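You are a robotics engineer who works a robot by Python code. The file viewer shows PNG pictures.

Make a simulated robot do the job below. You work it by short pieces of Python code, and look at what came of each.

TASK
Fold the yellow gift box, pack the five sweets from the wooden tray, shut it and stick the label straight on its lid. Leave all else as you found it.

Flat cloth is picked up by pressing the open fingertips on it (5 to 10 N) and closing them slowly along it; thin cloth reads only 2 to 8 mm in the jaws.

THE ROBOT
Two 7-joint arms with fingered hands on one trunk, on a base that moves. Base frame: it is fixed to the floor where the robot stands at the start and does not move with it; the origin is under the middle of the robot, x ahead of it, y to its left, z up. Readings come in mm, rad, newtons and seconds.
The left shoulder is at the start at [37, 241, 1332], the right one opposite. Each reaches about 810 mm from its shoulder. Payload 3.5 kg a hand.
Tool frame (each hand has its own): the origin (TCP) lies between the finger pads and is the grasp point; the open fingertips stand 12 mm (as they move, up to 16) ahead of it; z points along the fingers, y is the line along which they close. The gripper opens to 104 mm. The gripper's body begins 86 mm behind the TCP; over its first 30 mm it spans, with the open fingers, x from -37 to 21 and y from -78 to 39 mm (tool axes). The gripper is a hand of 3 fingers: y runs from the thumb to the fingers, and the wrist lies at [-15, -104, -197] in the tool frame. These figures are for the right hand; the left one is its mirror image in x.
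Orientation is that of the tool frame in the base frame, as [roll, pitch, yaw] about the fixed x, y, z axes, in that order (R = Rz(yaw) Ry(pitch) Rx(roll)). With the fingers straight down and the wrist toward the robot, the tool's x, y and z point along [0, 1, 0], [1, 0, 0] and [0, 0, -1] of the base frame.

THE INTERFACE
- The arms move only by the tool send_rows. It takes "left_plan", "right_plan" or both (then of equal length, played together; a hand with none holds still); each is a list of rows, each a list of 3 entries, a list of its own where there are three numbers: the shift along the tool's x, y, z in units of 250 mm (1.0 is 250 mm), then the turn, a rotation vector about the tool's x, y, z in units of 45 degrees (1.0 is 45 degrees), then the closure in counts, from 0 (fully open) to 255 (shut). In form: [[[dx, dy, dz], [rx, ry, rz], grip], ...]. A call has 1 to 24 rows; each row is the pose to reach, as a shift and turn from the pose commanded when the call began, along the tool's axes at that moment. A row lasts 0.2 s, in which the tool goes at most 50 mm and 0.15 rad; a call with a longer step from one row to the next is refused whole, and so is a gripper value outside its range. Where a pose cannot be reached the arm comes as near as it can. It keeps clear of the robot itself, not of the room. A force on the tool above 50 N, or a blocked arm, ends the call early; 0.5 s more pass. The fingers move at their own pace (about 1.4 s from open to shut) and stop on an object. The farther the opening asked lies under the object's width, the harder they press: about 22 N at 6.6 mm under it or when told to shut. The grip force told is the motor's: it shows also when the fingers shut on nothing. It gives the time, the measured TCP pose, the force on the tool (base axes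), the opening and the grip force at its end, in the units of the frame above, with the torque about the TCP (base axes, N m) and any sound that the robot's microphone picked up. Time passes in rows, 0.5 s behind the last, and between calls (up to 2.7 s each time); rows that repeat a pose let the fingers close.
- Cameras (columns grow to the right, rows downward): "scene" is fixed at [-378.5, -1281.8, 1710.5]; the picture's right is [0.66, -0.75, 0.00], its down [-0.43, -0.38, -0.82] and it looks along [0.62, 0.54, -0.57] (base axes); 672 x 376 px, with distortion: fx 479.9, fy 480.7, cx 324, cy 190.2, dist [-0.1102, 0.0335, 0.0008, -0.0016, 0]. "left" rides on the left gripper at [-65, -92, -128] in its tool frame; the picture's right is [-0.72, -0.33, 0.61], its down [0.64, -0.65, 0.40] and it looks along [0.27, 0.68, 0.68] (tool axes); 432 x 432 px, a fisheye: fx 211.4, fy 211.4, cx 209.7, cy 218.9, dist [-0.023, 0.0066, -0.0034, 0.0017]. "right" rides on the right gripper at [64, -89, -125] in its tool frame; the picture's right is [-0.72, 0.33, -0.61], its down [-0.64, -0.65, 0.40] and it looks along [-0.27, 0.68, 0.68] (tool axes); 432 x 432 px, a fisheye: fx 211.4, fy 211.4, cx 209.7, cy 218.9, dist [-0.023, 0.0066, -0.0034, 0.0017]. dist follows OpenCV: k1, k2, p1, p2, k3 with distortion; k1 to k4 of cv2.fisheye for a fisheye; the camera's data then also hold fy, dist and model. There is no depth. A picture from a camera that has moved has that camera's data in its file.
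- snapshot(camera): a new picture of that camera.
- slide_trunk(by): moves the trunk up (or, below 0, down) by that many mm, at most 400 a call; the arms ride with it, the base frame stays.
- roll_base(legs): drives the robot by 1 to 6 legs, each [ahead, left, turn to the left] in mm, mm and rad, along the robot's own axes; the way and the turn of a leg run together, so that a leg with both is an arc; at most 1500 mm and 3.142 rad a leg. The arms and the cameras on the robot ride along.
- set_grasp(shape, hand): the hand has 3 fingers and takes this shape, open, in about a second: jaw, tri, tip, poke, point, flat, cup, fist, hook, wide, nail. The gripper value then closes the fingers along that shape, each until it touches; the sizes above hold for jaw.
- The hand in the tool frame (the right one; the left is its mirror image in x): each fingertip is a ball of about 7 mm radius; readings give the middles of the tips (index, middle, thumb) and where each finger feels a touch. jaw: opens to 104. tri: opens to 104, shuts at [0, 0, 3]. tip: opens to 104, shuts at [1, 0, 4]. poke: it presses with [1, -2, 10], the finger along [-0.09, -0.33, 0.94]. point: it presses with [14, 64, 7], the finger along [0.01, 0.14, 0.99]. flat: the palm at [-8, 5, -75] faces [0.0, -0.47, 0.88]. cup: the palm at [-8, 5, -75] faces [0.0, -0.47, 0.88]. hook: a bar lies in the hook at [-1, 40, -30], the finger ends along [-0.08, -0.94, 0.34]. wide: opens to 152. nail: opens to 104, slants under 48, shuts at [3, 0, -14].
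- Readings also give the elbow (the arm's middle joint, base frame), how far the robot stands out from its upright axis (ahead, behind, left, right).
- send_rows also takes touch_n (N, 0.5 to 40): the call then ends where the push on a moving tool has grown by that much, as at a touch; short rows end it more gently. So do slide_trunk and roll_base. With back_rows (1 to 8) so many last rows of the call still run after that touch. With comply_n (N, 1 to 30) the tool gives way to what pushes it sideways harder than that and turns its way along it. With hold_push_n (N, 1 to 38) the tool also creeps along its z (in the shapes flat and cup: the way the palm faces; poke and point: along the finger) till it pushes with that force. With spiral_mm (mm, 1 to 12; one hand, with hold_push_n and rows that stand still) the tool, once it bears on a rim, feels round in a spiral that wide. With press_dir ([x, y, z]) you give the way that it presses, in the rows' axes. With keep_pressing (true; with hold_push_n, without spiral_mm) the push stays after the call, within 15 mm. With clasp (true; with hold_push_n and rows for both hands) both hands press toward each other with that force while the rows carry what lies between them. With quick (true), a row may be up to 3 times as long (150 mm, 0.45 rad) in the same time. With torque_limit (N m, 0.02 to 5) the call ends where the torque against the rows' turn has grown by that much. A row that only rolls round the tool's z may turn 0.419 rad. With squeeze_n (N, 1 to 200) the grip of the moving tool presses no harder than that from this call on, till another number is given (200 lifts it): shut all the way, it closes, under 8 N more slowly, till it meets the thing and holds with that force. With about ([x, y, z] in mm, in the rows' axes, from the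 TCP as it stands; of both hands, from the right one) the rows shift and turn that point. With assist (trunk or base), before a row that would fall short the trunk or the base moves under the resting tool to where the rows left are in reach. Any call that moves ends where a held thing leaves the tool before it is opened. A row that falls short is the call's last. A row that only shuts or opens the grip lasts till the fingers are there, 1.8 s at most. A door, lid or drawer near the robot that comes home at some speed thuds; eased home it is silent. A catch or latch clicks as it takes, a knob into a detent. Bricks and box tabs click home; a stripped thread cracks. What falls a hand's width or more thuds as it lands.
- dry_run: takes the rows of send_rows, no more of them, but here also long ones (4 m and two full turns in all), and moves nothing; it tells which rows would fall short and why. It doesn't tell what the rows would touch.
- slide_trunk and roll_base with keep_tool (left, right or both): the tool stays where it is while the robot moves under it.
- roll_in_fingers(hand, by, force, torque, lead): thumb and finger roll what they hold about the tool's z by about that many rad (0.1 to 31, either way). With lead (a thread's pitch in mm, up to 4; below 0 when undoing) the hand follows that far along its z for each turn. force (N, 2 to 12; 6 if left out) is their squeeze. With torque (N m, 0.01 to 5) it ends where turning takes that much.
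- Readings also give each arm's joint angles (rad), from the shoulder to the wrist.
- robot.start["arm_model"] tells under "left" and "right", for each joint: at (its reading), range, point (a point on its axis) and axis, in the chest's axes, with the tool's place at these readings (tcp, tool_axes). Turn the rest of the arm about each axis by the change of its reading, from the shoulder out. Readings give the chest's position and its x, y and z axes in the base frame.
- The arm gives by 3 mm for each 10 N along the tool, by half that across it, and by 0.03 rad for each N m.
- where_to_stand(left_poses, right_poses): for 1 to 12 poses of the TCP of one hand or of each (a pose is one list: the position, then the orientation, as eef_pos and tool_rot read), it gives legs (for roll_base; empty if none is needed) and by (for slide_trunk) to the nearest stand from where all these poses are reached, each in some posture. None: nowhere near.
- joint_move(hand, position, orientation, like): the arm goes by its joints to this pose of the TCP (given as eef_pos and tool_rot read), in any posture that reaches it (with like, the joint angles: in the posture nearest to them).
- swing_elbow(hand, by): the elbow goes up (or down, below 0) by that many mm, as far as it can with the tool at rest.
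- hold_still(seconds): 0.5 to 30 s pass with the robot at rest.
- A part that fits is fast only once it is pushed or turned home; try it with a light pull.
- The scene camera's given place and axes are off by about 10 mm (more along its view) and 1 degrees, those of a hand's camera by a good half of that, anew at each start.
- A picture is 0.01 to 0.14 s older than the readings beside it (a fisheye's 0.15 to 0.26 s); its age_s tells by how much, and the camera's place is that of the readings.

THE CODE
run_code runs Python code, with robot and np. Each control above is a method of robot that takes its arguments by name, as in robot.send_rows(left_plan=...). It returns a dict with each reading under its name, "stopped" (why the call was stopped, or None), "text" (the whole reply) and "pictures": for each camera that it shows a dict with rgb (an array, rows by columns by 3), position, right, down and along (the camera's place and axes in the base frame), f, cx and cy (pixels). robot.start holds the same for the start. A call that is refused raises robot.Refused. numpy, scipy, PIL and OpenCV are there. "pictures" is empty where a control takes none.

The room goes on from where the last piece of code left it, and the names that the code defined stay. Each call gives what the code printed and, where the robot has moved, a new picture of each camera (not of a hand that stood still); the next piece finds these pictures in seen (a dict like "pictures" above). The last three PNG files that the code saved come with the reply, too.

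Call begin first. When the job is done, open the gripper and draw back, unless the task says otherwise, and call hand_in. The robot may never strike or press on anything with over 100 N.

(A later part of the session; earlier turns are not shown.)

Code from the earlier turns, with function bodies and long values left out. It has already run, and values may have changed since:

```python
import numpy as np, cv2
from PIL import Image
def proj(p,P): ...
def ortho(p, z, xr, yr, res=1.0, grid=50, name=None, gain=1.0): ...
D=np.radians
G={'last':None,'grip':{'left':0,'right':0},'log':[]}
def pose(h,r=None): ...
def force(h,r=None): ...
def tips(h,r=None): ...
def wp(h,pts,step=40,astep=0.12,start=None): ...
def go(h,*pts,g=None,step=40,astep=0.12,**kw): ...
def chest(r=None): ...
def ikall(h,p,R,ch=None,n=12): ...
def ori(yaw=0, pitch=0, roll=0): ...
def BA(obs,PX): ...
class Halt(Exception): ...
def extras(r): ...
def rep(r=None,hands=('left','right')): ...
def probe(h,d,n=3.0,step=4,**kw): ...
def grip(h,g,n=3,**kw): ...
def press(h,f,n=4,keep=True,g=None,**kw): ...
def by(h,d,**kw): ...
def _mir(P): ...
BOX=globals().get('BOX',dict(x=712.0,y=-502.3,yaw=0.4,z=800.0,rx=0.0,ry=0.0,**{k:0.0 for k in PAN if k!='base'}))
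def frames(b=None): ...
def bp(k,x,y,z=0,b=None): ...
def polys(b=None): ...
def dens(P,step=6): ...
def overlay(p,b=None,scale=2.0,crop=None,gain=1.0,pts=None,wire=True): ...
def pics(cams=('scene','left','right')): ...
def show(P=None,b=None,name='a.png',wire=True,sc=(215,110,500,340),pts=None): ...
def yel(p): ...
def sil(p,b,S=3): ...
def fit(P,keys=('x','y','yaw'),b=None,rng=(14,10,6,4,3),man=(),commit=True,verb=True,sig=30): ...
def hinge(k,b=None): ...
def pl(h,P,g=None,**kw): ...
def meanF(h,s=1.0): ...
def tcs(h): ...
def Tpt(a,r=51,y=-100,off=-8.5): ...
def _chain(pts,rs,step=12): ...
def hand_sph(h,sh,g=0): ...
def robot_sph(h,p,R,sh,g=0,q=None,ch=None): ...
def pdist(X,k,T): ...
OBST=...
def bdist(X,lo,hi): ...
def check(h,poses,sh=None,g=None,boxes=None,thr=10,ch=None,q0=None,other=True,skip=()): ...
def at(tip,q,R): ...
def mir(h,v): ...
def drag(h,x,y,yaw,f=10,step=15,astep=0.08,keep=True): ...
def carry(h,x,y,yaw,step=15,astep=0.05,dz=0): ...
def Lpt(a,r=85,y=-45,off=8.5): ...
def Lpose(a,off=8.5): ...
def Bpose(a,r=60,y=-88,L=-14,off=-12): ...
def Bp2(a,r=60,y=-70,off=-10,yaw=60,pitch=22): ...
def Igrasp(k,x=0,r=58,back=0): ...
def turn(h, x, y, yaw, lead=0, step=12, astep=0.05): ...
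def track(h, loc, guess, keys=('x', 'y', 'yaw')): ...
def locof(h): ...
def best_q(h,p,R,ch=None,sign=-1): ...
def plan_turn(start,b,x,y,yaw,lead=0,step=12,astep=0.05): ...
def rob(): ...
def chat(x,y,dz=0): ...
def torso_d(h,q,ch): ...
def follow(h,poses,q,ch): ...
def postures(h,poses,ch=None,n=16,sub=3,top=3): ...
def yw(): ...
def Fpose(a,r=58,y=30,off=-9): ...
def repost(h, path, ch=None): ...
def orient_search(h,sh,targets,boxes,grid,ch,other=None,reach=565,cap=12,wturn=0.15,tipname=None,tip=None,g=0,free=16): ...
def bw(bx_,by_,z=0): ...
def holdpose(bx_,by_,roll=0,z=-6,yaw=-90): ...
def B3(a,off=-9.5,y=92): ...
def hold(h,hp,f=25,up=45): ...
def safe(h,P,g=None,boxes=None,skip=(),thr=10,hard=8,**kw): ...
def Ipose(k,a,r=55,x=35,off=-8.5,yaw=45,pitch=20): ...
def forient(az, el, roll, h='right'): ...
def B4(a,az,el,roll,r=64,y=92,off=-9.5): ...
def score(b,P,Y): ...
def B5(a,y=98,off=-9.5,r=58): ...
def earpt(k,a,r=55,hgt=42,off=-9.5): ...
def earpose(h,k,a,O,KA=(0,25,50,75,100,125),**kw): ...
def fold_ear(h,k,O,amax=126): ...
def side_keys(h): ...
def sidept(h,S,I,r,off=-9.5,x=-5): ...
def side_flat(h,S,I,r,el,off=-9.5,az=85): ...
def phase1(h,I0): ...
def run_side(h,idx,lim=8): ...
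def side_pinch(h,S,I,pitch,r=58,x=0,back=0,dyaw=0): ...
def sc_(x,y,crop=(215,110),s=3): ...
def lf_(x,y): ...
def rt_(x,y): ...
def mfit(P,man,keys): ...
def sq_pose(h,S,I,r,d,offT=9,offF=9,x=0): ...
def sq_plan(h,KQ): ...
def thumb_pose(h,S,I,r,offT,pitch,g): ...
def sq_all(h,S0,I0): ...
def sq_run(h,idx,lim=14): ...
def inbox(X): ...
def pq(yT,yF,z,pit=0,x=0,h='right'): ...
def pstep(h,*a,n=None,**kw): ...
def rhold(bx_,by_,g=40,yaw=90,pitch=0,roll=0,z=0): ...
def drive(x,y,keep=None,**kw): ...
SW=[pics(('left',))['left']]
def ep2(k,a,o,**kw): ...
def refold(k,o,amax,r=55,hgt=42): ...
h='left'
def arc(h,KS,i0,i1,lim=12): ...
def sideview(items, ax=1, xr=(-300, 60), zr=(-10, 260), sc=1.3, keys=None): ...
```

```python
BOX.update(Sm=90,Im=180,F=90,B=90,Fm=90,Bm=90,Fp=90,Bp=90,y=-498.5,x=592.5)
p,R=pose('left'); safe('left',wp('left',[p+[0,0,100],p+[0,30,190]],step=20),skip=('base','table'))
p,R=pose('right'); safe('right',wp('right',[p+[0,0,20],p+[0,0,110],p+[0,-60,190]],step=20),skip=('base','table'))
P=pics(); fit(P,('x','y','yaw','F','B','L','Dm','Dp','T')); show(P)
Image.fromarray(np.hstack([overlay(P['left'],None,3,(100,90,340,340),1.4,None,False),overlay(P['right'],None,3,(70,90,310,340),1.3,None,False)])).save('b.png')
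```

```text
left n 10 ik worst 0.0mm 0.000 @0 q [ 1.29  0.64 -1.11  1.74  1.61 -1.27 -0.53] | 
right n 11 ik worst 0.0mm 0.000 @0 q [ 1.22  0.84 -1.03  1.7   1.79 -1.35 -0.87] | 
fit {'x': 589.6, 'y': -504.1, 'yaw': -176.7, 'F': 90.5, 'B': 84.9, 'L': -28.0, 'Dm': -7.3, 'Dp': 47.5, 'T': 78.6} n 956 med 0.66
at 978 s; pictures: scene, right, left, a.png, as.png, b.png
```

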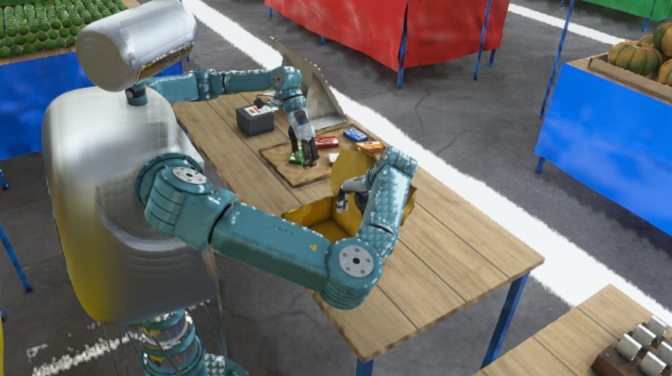

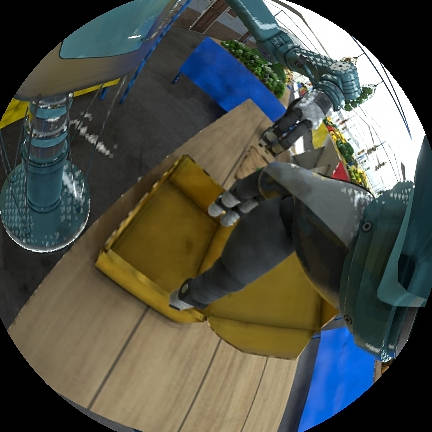

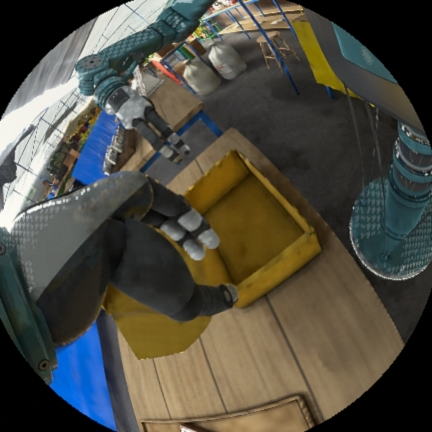

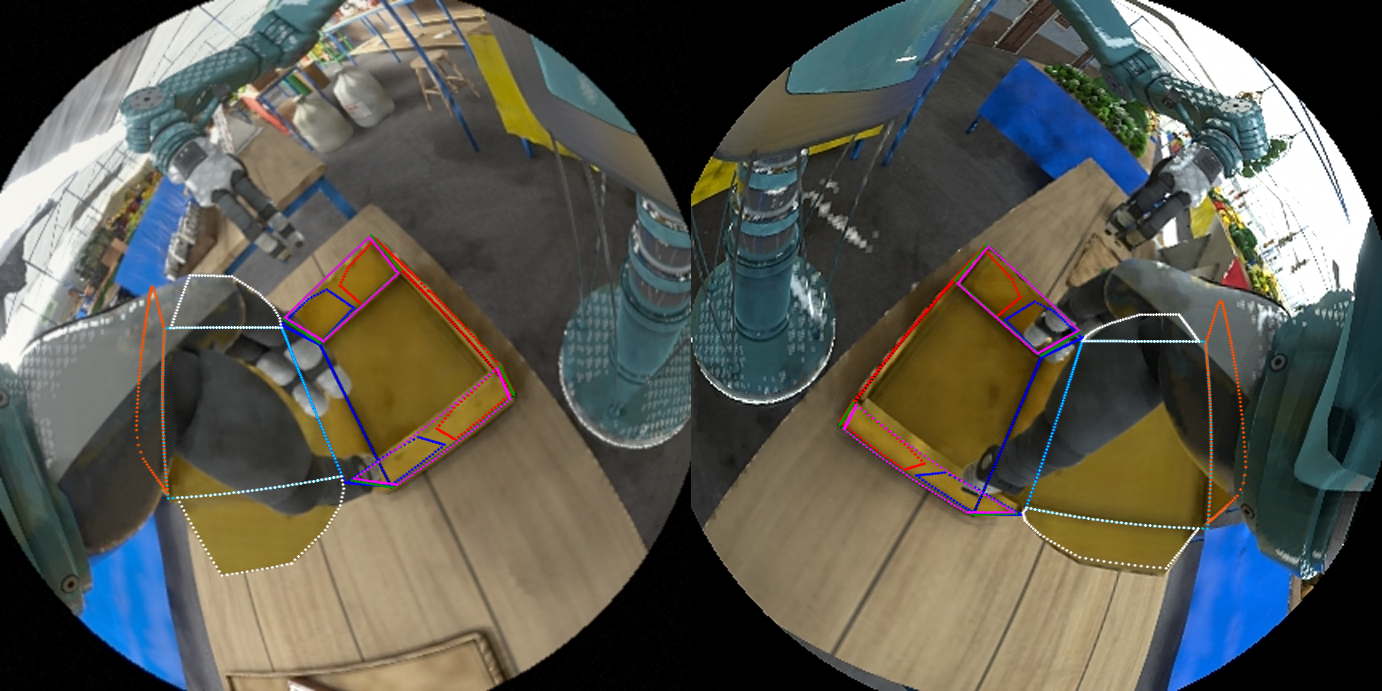

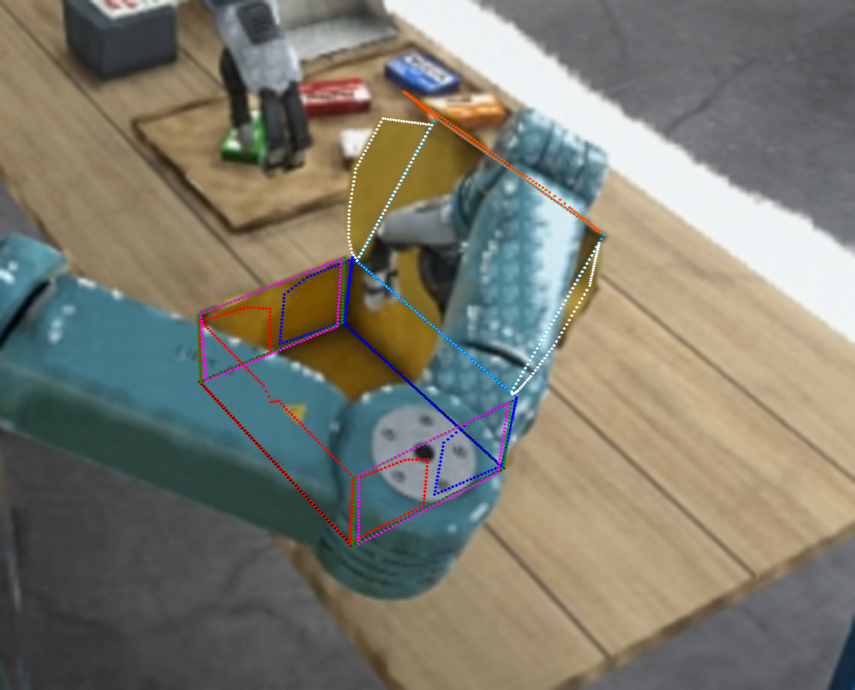

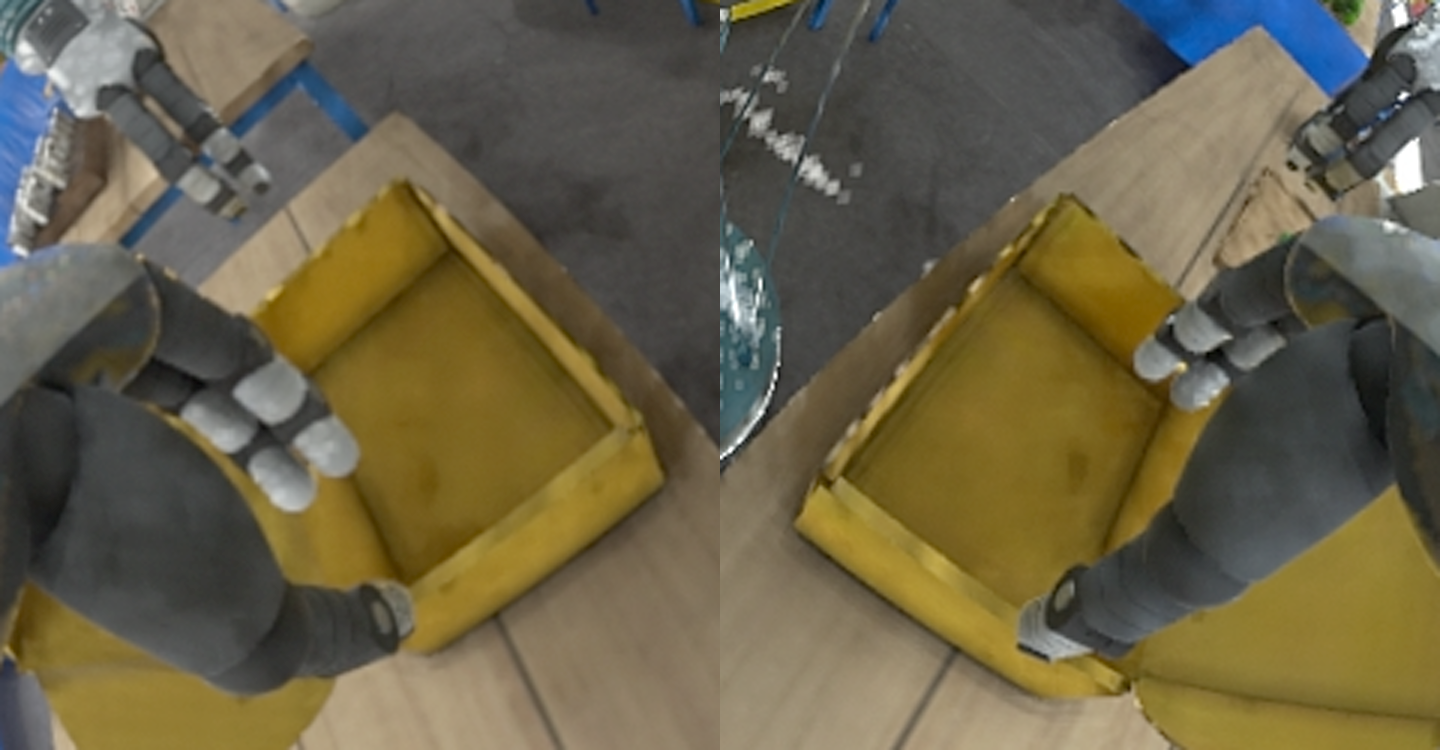

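```python
a=rob(); print(a)
safe('right',wp('right',[(np.array([500,-740,1060.]),ori(60,0)),(np.array([430,-800,1120.]),ori(30,10))]))
safe('left',wp('left',[(np.array([540,-220,1040.]),ori(-45,0))]),g=0)
rep(); print(G['last']['stands out'])
ims=[ortho(p_,828,(680,1100),(-200,120),0.7,0,None,1.1) for p_ in SW]
Image.fromarray(np.hstack(ims)).save('a.png')
```

```text
[ 1.22689047e+02 -4.26792664e+02 -1.85941763e-03]
right n 10 ik worst 0.0mm 0.000 @9 q [ 1.27  2.19 -1.06  2.42  2.12 -0.72 -0.37] | 
left n 7 ik worst 0.0mm 0.000 @0 q [ 1.24  1.21 -1.05  2.26  1.37 -1.12  0.25] | 
t=983.2 stop= {'stops so far': '2, the hardest at 64 N'}
  L [ 537.  -220.8 1040.2] z [-0. -0. -1.] y [ 0.7  -0.71 -0.  ] F [0.  0.5 0.8] gap 98.3 gf 0.0
  R [ 429.1 -801.6 1120.9] z [ 0.15  0.08 -0.99] y [0.85 0.49 0.17] F [ 0.2  0.2 -0.1] gap 88.0 gf 0.0
[482.0, 240.0, 583.0, 568.0]
at 983 s; pictures: scene, right, left, a.png
```

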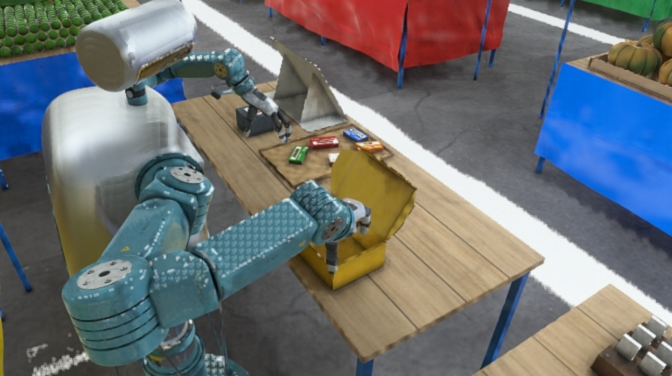

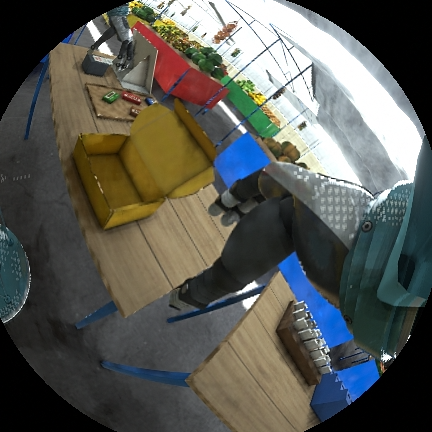

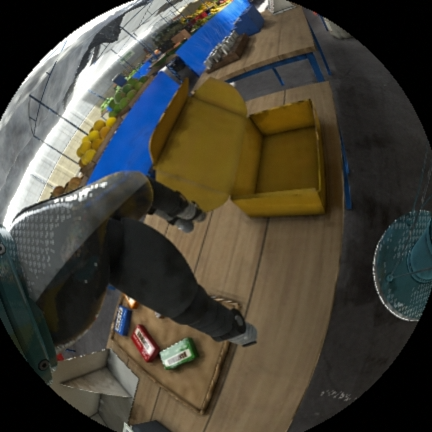

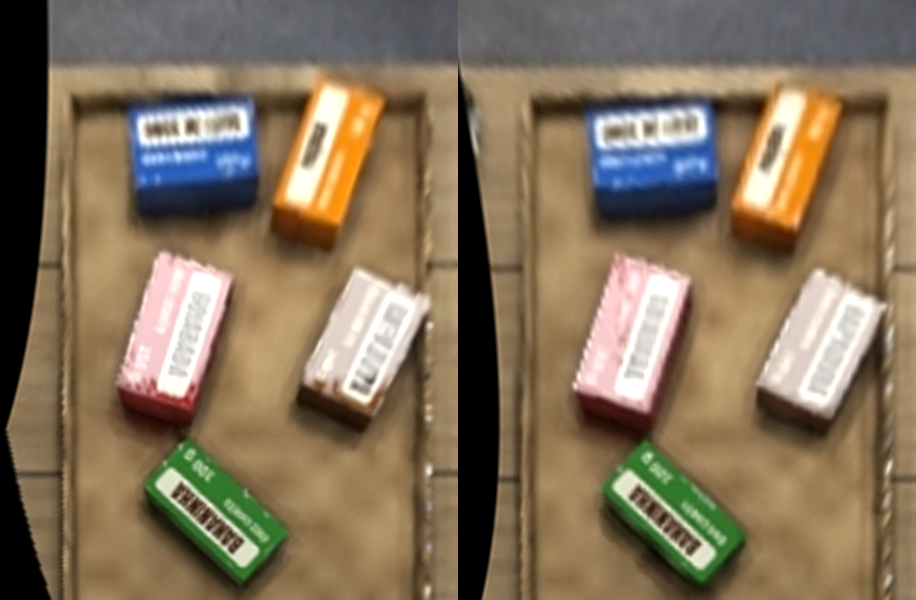

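```python
d=np.array([280-122.7,-290+426.8,0]); p,R=pose('right')
check('right',[(p+d*t,R) for t in (0.5,1)],ch=chat(280,-290),thr=60,other=None)
drive(280,-290); rep()
views=[]
for q_,o_ in (((760,-60,1010),(-90,0)),((830,-120,990),(-90,-10)),((800,-20,1000),(-60,5))):
    safe('left',wp('left',[(np.array(q_,float),ori(*o_))]),thr=30)
    views.append(pics(('left',))['left']); print(np.round(views[-1]['position']))
Image.fromarray(np.hstack([ortho(p_,828,(680,1100),(-200,120),0.7,0,None,1.1) for p_ in views])).save('a.png')
```

```text
right n 2 ik worst 0.0mm 0.000 @0 q [ 1.4   2.15 -1.12  2.42  2.06 -0.81 -0.32] | 
drive [ 2.78069e+02 -2.94799e+02 -1.00000e-03] None {'stops so far': '2, the hardest at 64 N'}
t=985.1 stop= {'stops so far': '2, the hardest at 64 N'}
  L [ 693.1  -83.9 1039. ] z [-0. -0. -1.] y [ 0.71 -0.71 -0.  ] F [-0.  -0.5  0.1] gap 98.3 gf 0.1
  R [ 586.1 -662.9 1121.7] z [ 0.15  0.08 -0.99] y [0.85 0.5  0.17] F [0.4 0.8 0.3] gap 88.0 gf 0.2
left n 7 ik worst 0.0mm 0.000 @0 q [ 1.25  0.91 -1.03  1.58  1.85 -1.4  -0.99] | 
[ 698.   24. 1138.]
left n 3 ik worst 0.0mm 0.000 @2 q [ 1.39  0.55 -1.16  1.22  1.64 -1.46 -0.97] | 
[ 771.  -58. 1131.]
left n 5 ik worst 0.0mm 0.000 @0 q [ 1.15  1.05 -0.98  1.61  1.74 -1.09 -0.65] | 
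[ 698.   32. 1118.]
at 989 s; pictures: scene, right, left, a.png
```

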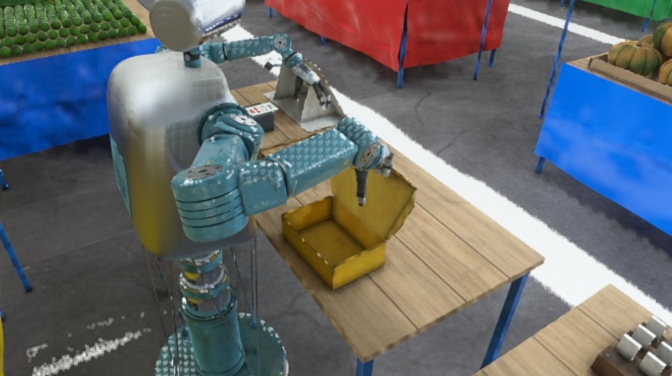

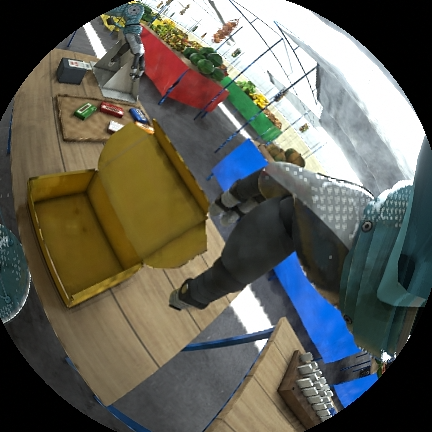

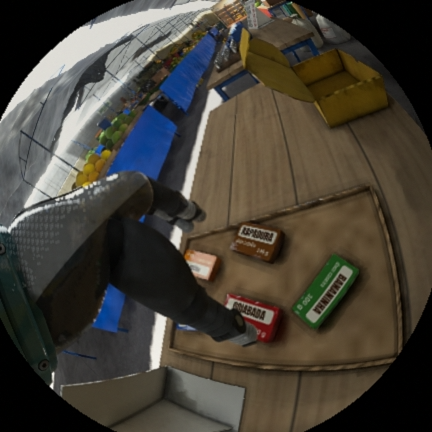

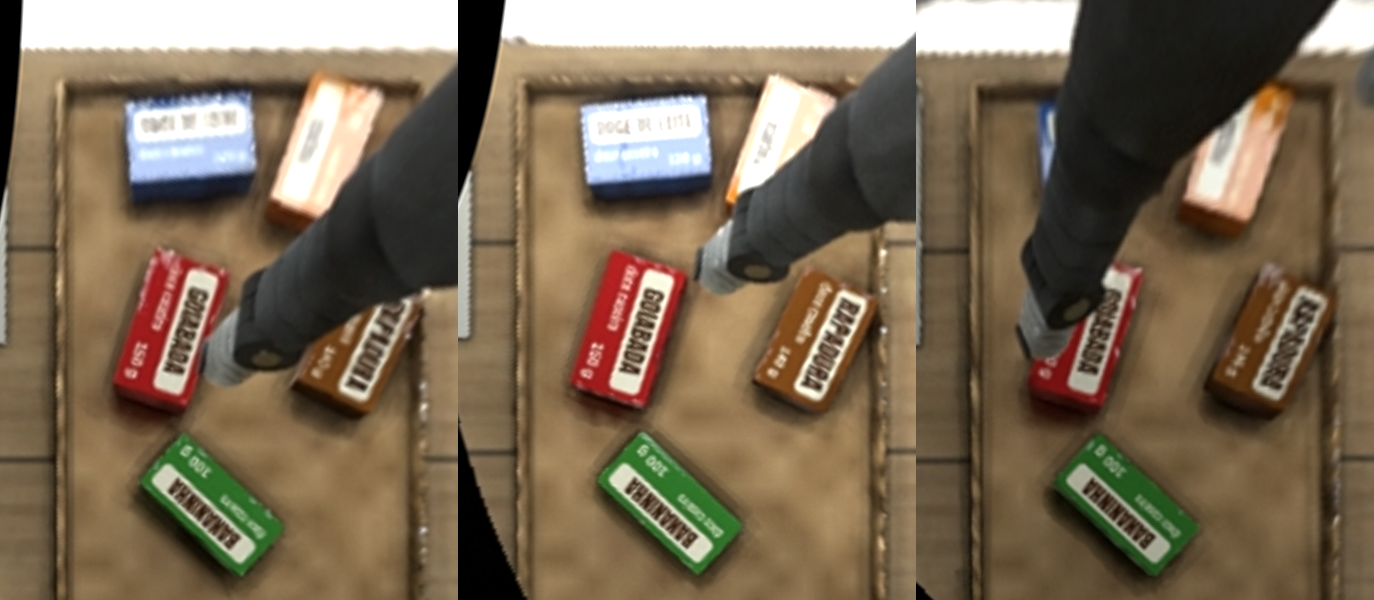

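```python
SWT={'green':dict(c=(747,-28),a=46,L=98,W=44,top=828),'red':dict(c=(868,0),a=-17.6,L=99,W=51,top=833),'brown':dict(c=(862,-129),a=-26,L=86,W=53,top=832),
     'orange':dict(c=(995,-107),a=-20,L=96,W=46,top=831),'blue':dict(c=(1001,-13),a=92.7,L=87,W=55,top=833)}
def sw_pts(s,z=None):
    u=np.array([np.cos(D(s['a'])),np.sin(D(s['a'])),0]); v=np.array([-u[1],u[0],0]); c=np.array([*s['c'],s['top'] if z is None else z])
    return np.array([c+u*i*s['L']/2+v*j*s['W']/2 for i,j in ((1,1),(1,-1),(-1,-1),(-1,1))])
def swdraw(p,scale=2.5,crop=None,gain=1.2,floor=807):
    im=overlay(p,None,scale,crop,gain,None,False); x0,y0=(crop[:2] if crop else (0,0))
    for k,s in SWT.items():
        for z,col in ((None,(0,255,255)),(s.get('bot',floor),(255,0,255))):
            for u in (proj(p,dens(sw_pts(s,z),5))-[x0,y0]+.5)*scale-.5:
                if np.abs(u).max()<5000: cv2.circle(im,(int(round(u[0]*4)),int(round(u[1]*4))),3,col,-1,cv2.LINE_AA,2)
    return im
Image.fromarray(np.hstack([swdraw(SW[0],3.5,(150,280,350,432)),swdraw(views[2],3.5,(160,205,360,357))])).save('a.png')
Image.fromarray(swdraw(pics(('right',))['right'],7,(50,80,170,160))).save('b.png')
ch=chest()
for nm,os_ in (('blue',[(3,p_,0) for p_ in (0,10,15,20)]),('orange',[(70,8,r_) for r_ in (-15,-25,-35)]+[(-110,0,r_) for r_ in (25,35)]),('brown',[(-26,0,0)]),('red',[(-107.6,0,r_) for r_ in (0,15,25)]+[(72.4,0,0)]),('green',[(-44,0,0)])):
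    for o_ in os_:
        ps=at((0,0,4),[*SWT[nm]['c'],818],ori(*o_)); wr=ps[0]+ps[1]@mir('left',(-15,-104,-197)); sh=ch[0]+ch[1]@np.array([20,240.5,0])
        qs=ikall('left',*ps,ch); print(nm,o_,np.round(wr),round(np.linalg.norm(wr-sh)),[(round(m,2),np.round(q_,1).tolist()) for m,q_ in qs[:2]])
```

```text
blue (3, 0, 0) [ 896.   -3. 1019.] 600 []
blue (3, 10, 0) [863.  -5. 998.] 578 [(0.45, [1.1, 0.3, -1.0, 0.5, 0.7, -0.5, 0.4]), (0.45, [1.0, 0.1, 0.1, 0.5, 0.0, -0.6, -0.1])]
blue (3, 15, 0) [848.  -6. 985.] 569 [(0.61, [1.0, 0.3, -0.9, 0.6, 0.5, -0.5, 0.6]), (0.49, [0.9, 0.1, 0.0, 0.6, 0.1, -0.5, -0.0])]
blue (3, 20, 0) [834.  -7. 971.] 563 [(0.7, [0.9, 0.3, -0.8, 0.7, 0.2, -0.4, 0.7]), (0.52, [0.8, 0.1, -0.1, 0.7, 0.1, -0.5, 0.0])]
orange (70, 8, -15) [ 888. -206.  992.] 620 []
orange (70, 8, -25) [ 859. -193.  978.] 597 []
orange (70, 8, -35) [ 832. -181.  958.] 580 [(0.27, [1.0, -0.1, -0.5, 0.4, -0.7, -0.9, 2.2]), (0.26, [1.0, -0.1, -0.4, 0.4, -0.8, -0.9, 2.2])]
orange (-110, 0, 25) [ 964.   15. 1007.] 669 []
orange (-110, 0, 35) [934.  26. 991.] 648 []
brown (-26, 0, 0) [ 775.  -70. 1019.] 487 [(0.98, [1.0, 0.6, -1.2, 1.4, 0.8, -0.8, 0.3]), (0.53, [1.5, 0.6, -2.0, 1.4, 1.0, -0.4, 0.8])]
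red (-107.6, 0, 0) [ 914.   95. 1019.] 632 []
red (-107.6, 0, 15) [ 864.  110. 1016.] 592 []
red (-107.6, 0, 25) [ 831.  121. 1007.] 571 [(0.57, [1.1, 0.6, -0.9, 0.6, 1.8, -1.3, -2.3]), (0.57, [1.2, 0.6, -1.3, 0.6, 2.2, -1.2, -2.4])]
red (72.4, 0, 0) [ 822.  -95. 1019.] 531 [(0.4, [0.8, -0.0, -0.2, 1.0, -0.5, -1.6, 1.4]), (0.36, [1.6, 0.3, -2.2, 1.0, 1.2, -1.3, 2.2])]
green (-44, 0, 0) [ 683.   55. 1019.] 420 [(0.78, [0.8, 1.1, -1.1, 1.7, 1.2, -0.7, -0.2]), (0.53, [0.3, 0.3, 0.1, 1.7, 0.7, -1.5, -0.8])]
at 989 s; pictures: a.png, b.png
```

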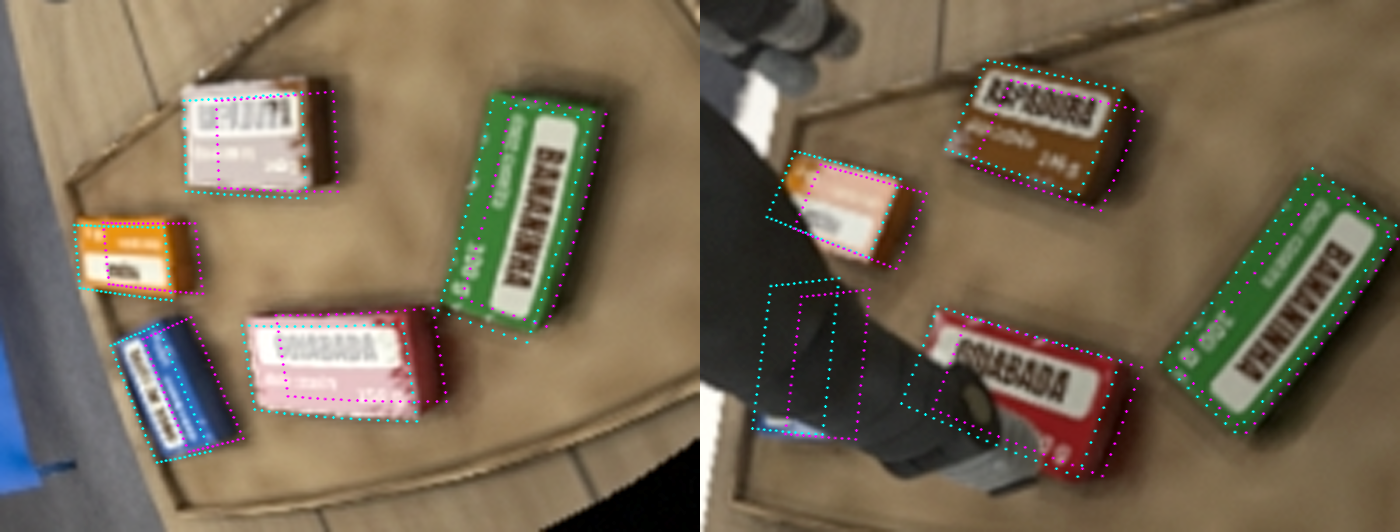

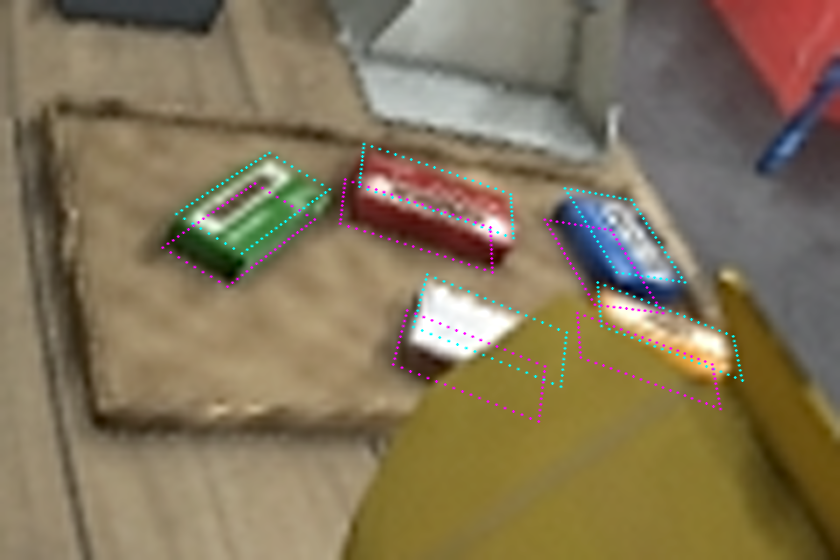

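```python
OBST['tray']=((640,-187,800),(1070,100,807))
def gpose(nm,o,z=819): return at((0,0,4),[*SWT[nm]['c'],z],ori(*o))
safe('left',wp('left',[(np.array([800,-30,990.]),ori(-20,8))]),thr=30)
t0=G['last']['time']; drive(303,-246); print(G['last']['time']-t0)
gp=gpose('blue',(2.7,8,0)); h='left'
safe(h,wp(h,[(gp[0]+[-40,0,90],gp[1]),(gp[0]+[0,0,50],gp[1])],step=30),g=75,thr=30)
rep(); P=pics(('left',)); Image.fromarray(swdraw(P['left'],4,(120,160,340,380))).save('a.png'); print(np.round(tips(h),1))
```

```text
left n 6 ik worst 0.0mm 0.000 @2 q [ 1.03  1.13 -1.    2.01  0.94 -0.96  0.55] | 
drive [ 3.03395e+02 -2.48645e+02 -2.00000e-03] None {'stops so far': '2, the hardest at 64 N'}
1.2000000000000455
left n 8 ik worst 0.0mm 0.000 @7 q [ 1.12  0.43 -1.08  1.    0.54 -0.83  0.72] | 
t=994.3 stop= {'stops so far': '2, the hardest at 64 N'}
  L [1000.8  -13.6  873.5] z [ 0.14  0.01 -0.99] y [0.99 0.04 0.14] F [-0.2 -0.3  0.4] gap 75.3 gf 0.2
  R [ 610.5 -617.8 1121. ] z [ 0.15  0.08 -0.99] y [0.85 0.5  0.17] F [-0.4 -0.4  1.1] gap 88.0 gf 0.1
[[ 1.0438e+03 -1.8200e+01  8.7460e+02]
 [ 1.0445e+03 -6.0000e-01  8.7510e+02]
 [ 9.5650e+02 -1.5000e+01  8.6530e+02]]
at 994 s; pictures: scene, right, left, a.png
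```

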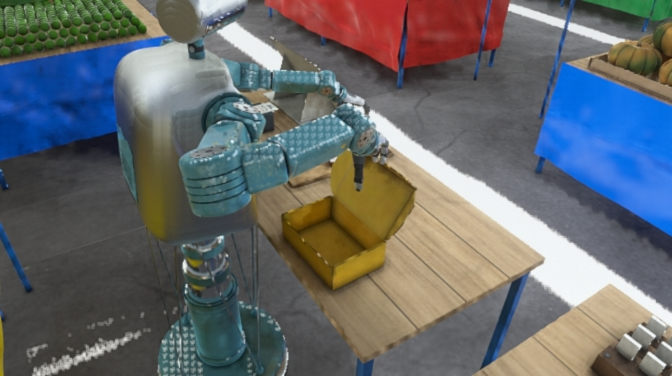

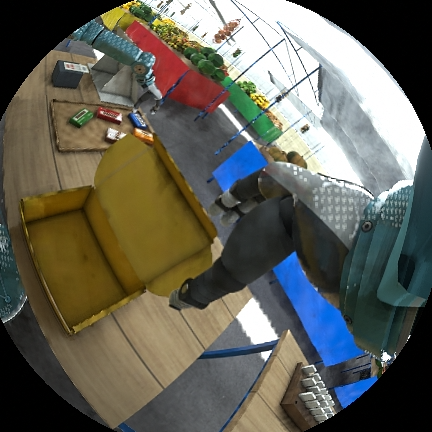

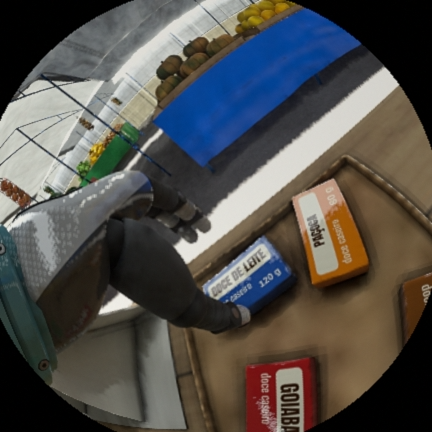

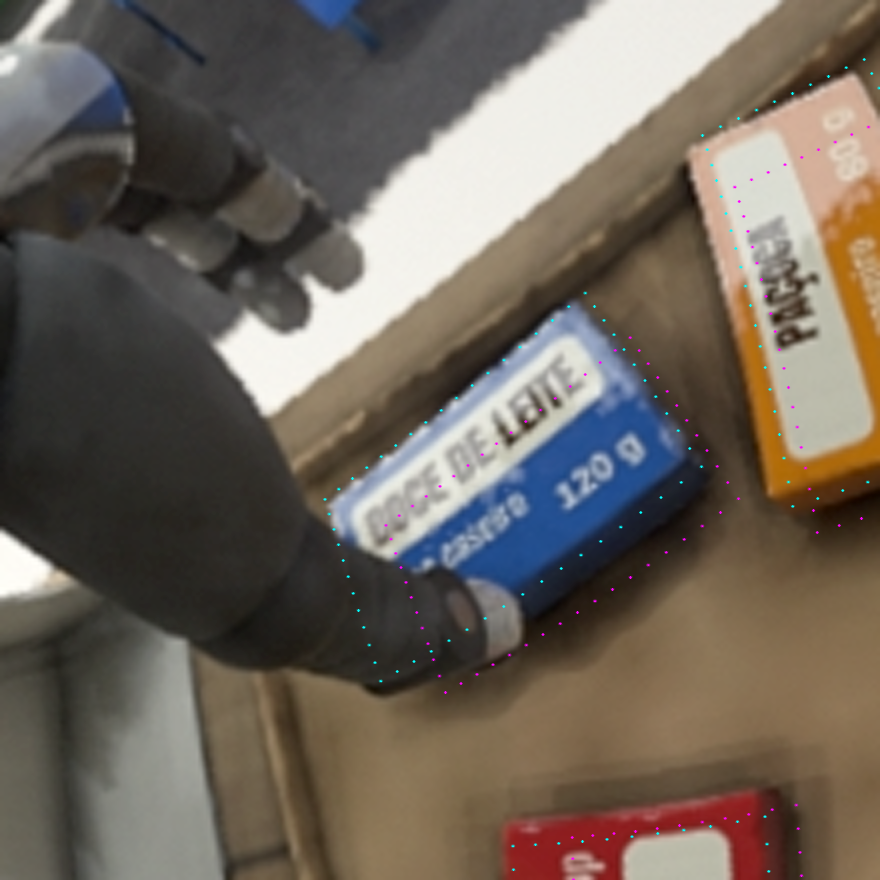

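```python
SWT['blue'].update(c=(1003,-11.5),W=52,L=85,top=831)
gp=gpose('blue',(2.7,8,0))
go(h,(gp[0]+[0,0,22],gp[1]),step=15,touch_n=4)
r=probe(h,[0,0,-35],2.5,3); rep(hands=[h]); print(np.round(tips(h),1).tolist(),tcs(h))
```

```text
t=998.4 stop=stopped in row 9 (left hand): the force on the tool changed by as much as was asked; the commanded pose now li {'stops so far': '2, the hardest at 64 N'}
  L [1001.9  -11.2  823. ] z [ 0.14  0.01 -0.99] y [0.99 0.05 0.14] F [-0.3  0.9  0.6] gap 75.3 gf 0.1
[[1045.0, -15.4, 824.2], [1045.5, 2.2, 824.7], [957.6, -13.0, 814.7]] [None, None, None]
at 998 s; pictures: scene, left
```

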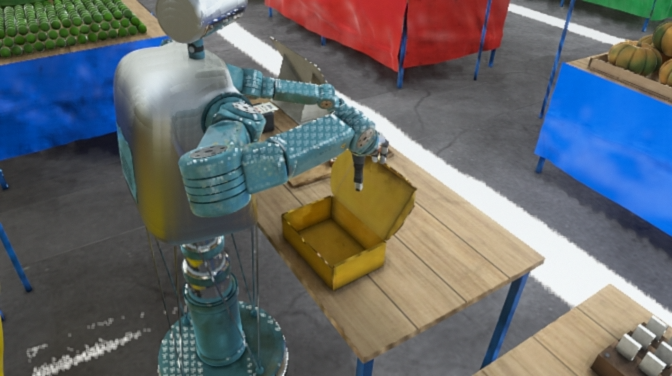

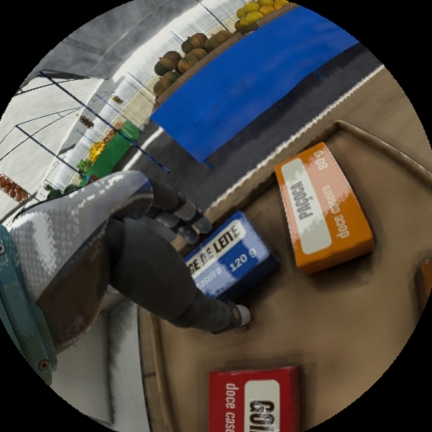

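```python
R1=ori(2.7,5); th=tips(h)[2]; lt=np.array(G['last'][h+'_fingertips'][2])
safe(h,wp(h,[at(lt,th+[1.5,1,0],R1)],step=3),skip=('tray','table'))
r=grip(h,255,5,squeeze_n=10); rep(hands=[h]); print(np.round(tips(h),1).tolist(),tcs(h))
zg=pose(h)[0][2]
go(h,pose(h)[0]+[0,0,15],step=5); go(h,pose(h)[0]+[-30,0,90],step=20); rep(hands=[h]); print(meanF(h))
```

```text
left n 2 ik worst 0.0mm 0.000 @1 q [ 1.12  0.29 -1.05  0.67  0.61 -0.68  0.56] | 
t=1001.3 stop= {'left_mean force': [0.03, -0.15, 0.08], 'left_touch': [[-5.8, 27.2, 3.5], [11.2, 25.5, 2.6], [0.5, -28.3, 3.2]], 'right_mean force': [-0.03, 0.05, -0.14], 'stops so far': '2, the hardest at 64 N'}
  L [1003.6   -9.5  820. ] z [ 0.09  0.   -1.  ] y [0.99 0.05 0.09] F [ 0.9 -0.7 -1.1] gap 49.4 gf 9.8
[[1035.5, -14.5, 818.6], [1034.3, 2.8, 818.7], [969.9, -11.4, 813.7]] [array([-4.3,  0.5,  0.4]), array([-5.6,  0.1,  0.9]), array([5.8, 1. , 0.6])]
t=1003.6 stop= {'left_touch': [[-6.1, 24.8, 3.5], [11.2, 26.1, 2.4], [-0.5, -29.3, 4.2]], 'stops so far': '2, the hardest at 64 N'}
  L [974.2 -10.4 925.7] z [ 0.09  0.   -1.  ] y [0.99 0.05 0.09] F [ 0.  -0.7 -0.9] gap 49.0 gf 10.0
[ 0.13597984  0.00307933 -0.85      ]
at 1005 s; pictures: scene, left
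```

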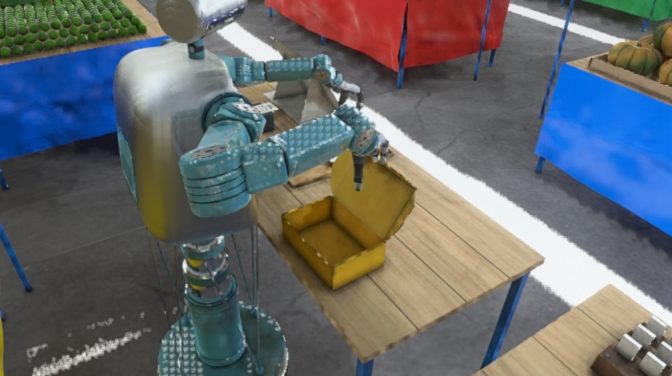

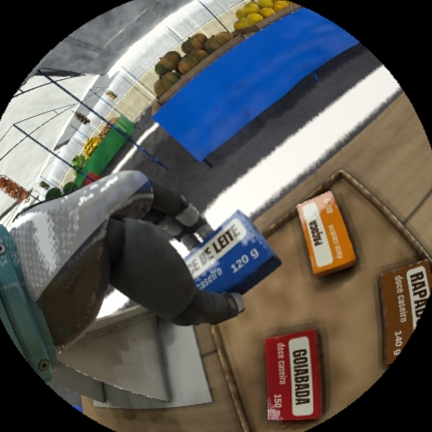

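```python
safe(h,wp(h,[(np.array([800,-60,990.]),ori(-40,5)),(np.array([680,-150,1000.]),ori(-87,5))],step=35),thr=30)
drive(200,-400)
def bpose(bx_,by_,z,yaw,pit=0,roll=0): return at((0,0,4),bw(bx_,by_,z),ori(yaw+yw(),pit,roll))
tp=bpose(-6,60,140,-90,5)
safe(h,wp(h,[(tp[0]+[-10,0,30],tp[1])],step=35),thr=30)
P=pics(); fit(P,('x','y','yaw','B','L')); show(P); rep()
```

```text
left n 14 ik worst 0.0mm 0.000 @0 q [ 1.1   0.86 -1.03  2.13  1.58 -1.15 -0.41] | 
drive [ 2.00625e+02 -3.97494e+02  3.00000e-03] None {'stops so far': '2, the hardest at 64 N'}
left n 8 ik worst 0.0mm 0.000 @7 q [ 1.23  0.03 -1.29  1.59  1.18 -1.08 -0.08] | 
fit {'x': 591.5, 'y': -499.9, 'yaw': -177.2, 'B': 86.3, 'L': -29.9} n 1042 med 0.59
t=1011.8 stop= {'left_touch': [[-6.1, 26.5, 2.7], [10.6, 26.0, 3.7], [0.1, -28.8, 3.3]], 'stops so far': '2, the hardest at 64 N'}
  L [ 588.6 -563.8  975. ] z [ 0.   -0.09 -1.  ] y [ 0.06 -0.99  0.09] F [-0.6 -0.9 -1.4] gap 49.2 gf 9.6
  R [ 509.4 -766.1 1122.2] z [ 0.15  0.08 -0.99] y [0.85 0.5  0.17] F [-0.8 -0.3  1. ] gap 88.0 gf 0.0
at 1012 s; pictures: scene, right, left, a.png, as.png
```

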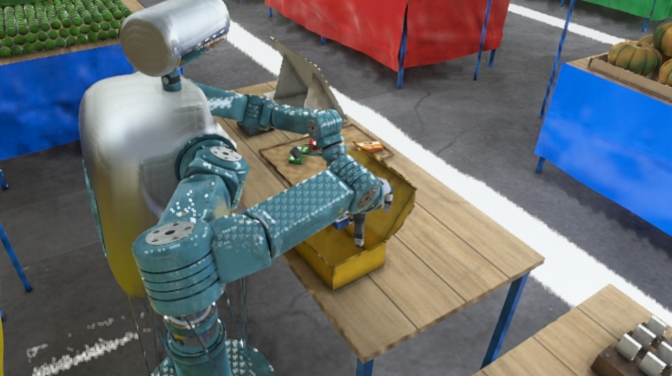

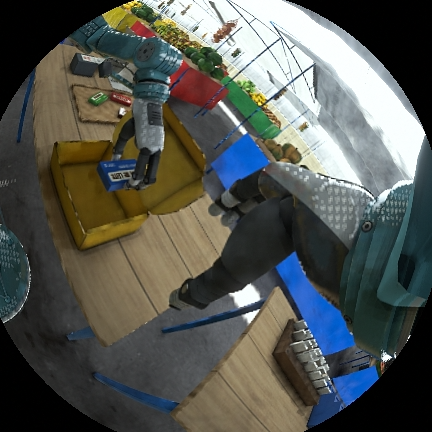

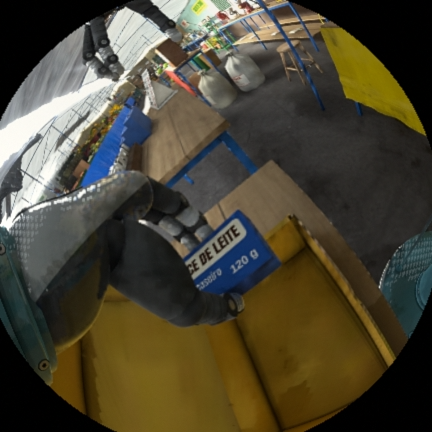

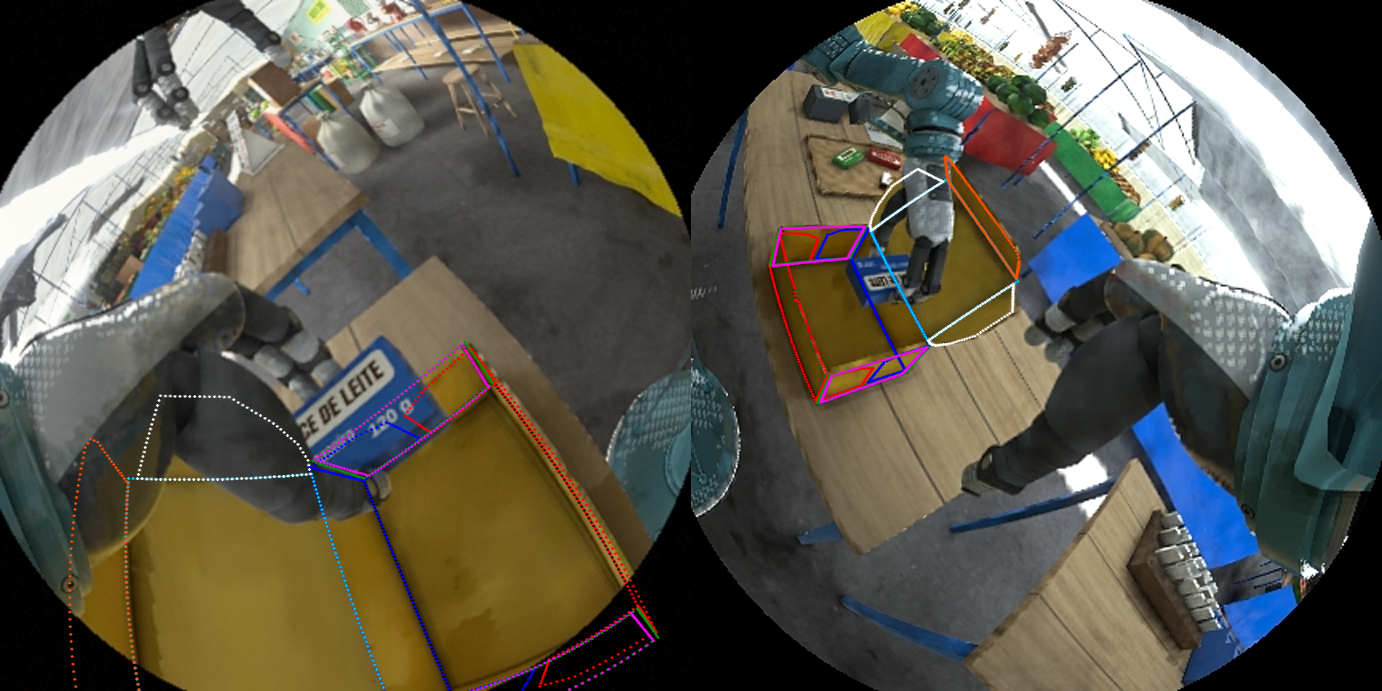

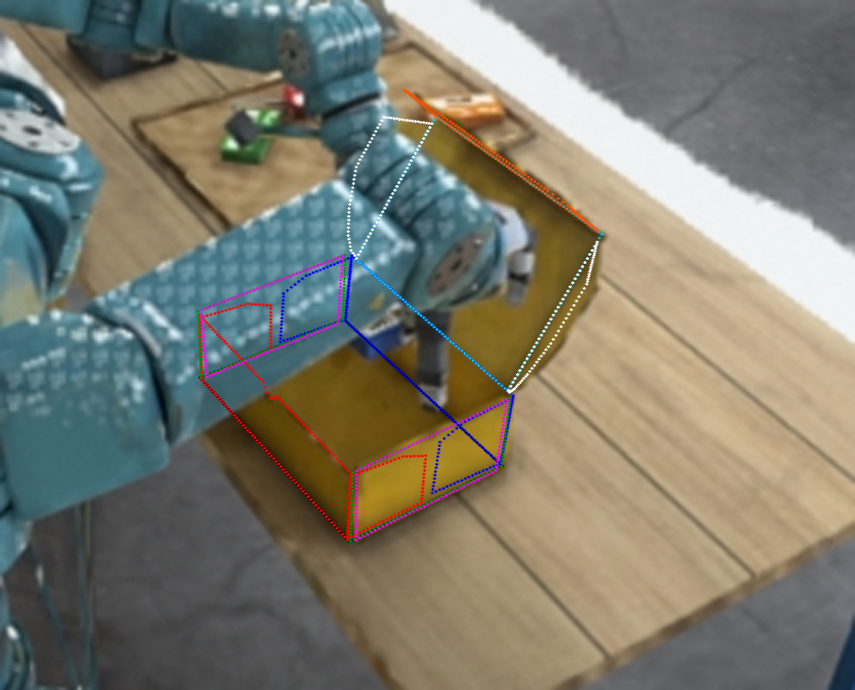

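```python
def place(h,bx_,by_,zc,yaw,pit=0,roll=0,w=52,up=150,opn=9):
    tp=bpose(bx_,by_,zc,yaw,pit,roll); go_=float(255*(1-(w+opn)/104))
    check(h,[tp],g=go_,thr=20,skip=('base','table'))
    safe(h,wp(h,[(tp[0]+[0,0,110],tp[1])],step=25),thr=0)
    r=go(h,(tp[0]+[0,0,12],tp[1]),step=10,touch_n=5)
    if r['stopped']: rep(); raise Halt('early touch')
    r=probe(h,[0,0,-24],2.5,2.5); print('down',inbox(tips(h)).tolist(),(r['stopped'] or '')[:20])
    if not r['stopped']: raise Halt('no floor')
    r=grip(h,go_,4); print('open',r[h+'_finger_gap'],tcs(h),np.round(force(h),1))
    p,R=pose(h); go(h,p+[0,0,30],step=8); go(h,p+[0,0,up],step=25); rep(hands=[h])
place('left',-6,62,11,-90,5)
P=pics(); show(P,wire=False)
```

```text
left n 1 ik worst 0.0mm 0.000 @0 q [ 0.98 -0.01 -1.39  1.25  1.13 -0.82 -0.43] | middle-Bp 10@0, index-Fp 11@0, index-Bp 12@0, index-Sp 13@0, index-Ip 13@0, middle-Sp 13@0, middle-Ip 13@0, middle-Fp 20@0
left n 2 ik worst 0.0mm 0.000 @1 q [ 1.14  0.03 -1.3   1.49  1.15 -1.02 -0.21] | 
down [[-1.4, 94.5, 15.4], [-18.7, 94.0, 15.6], [-7.3, 29.1, 10.8]] stopped in row 7 (le
open 61.1 [None, array([  1.2, -23.3,  42.1]), None] [0.4 0.3 0.7]
t=1024.7 stop= {'stops so far': '2, the hardest at 64 N'}
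  L [ 601.8 -564.2  968.8] z [ 0.   -0.09 -1.  ] y [ 0.05 -0.99  0.09] F [ 0.1 -0.5  0.4] gap 61.1 gf 0.1
at 1025 s; pictures: scene, left, a.png, as.png
```

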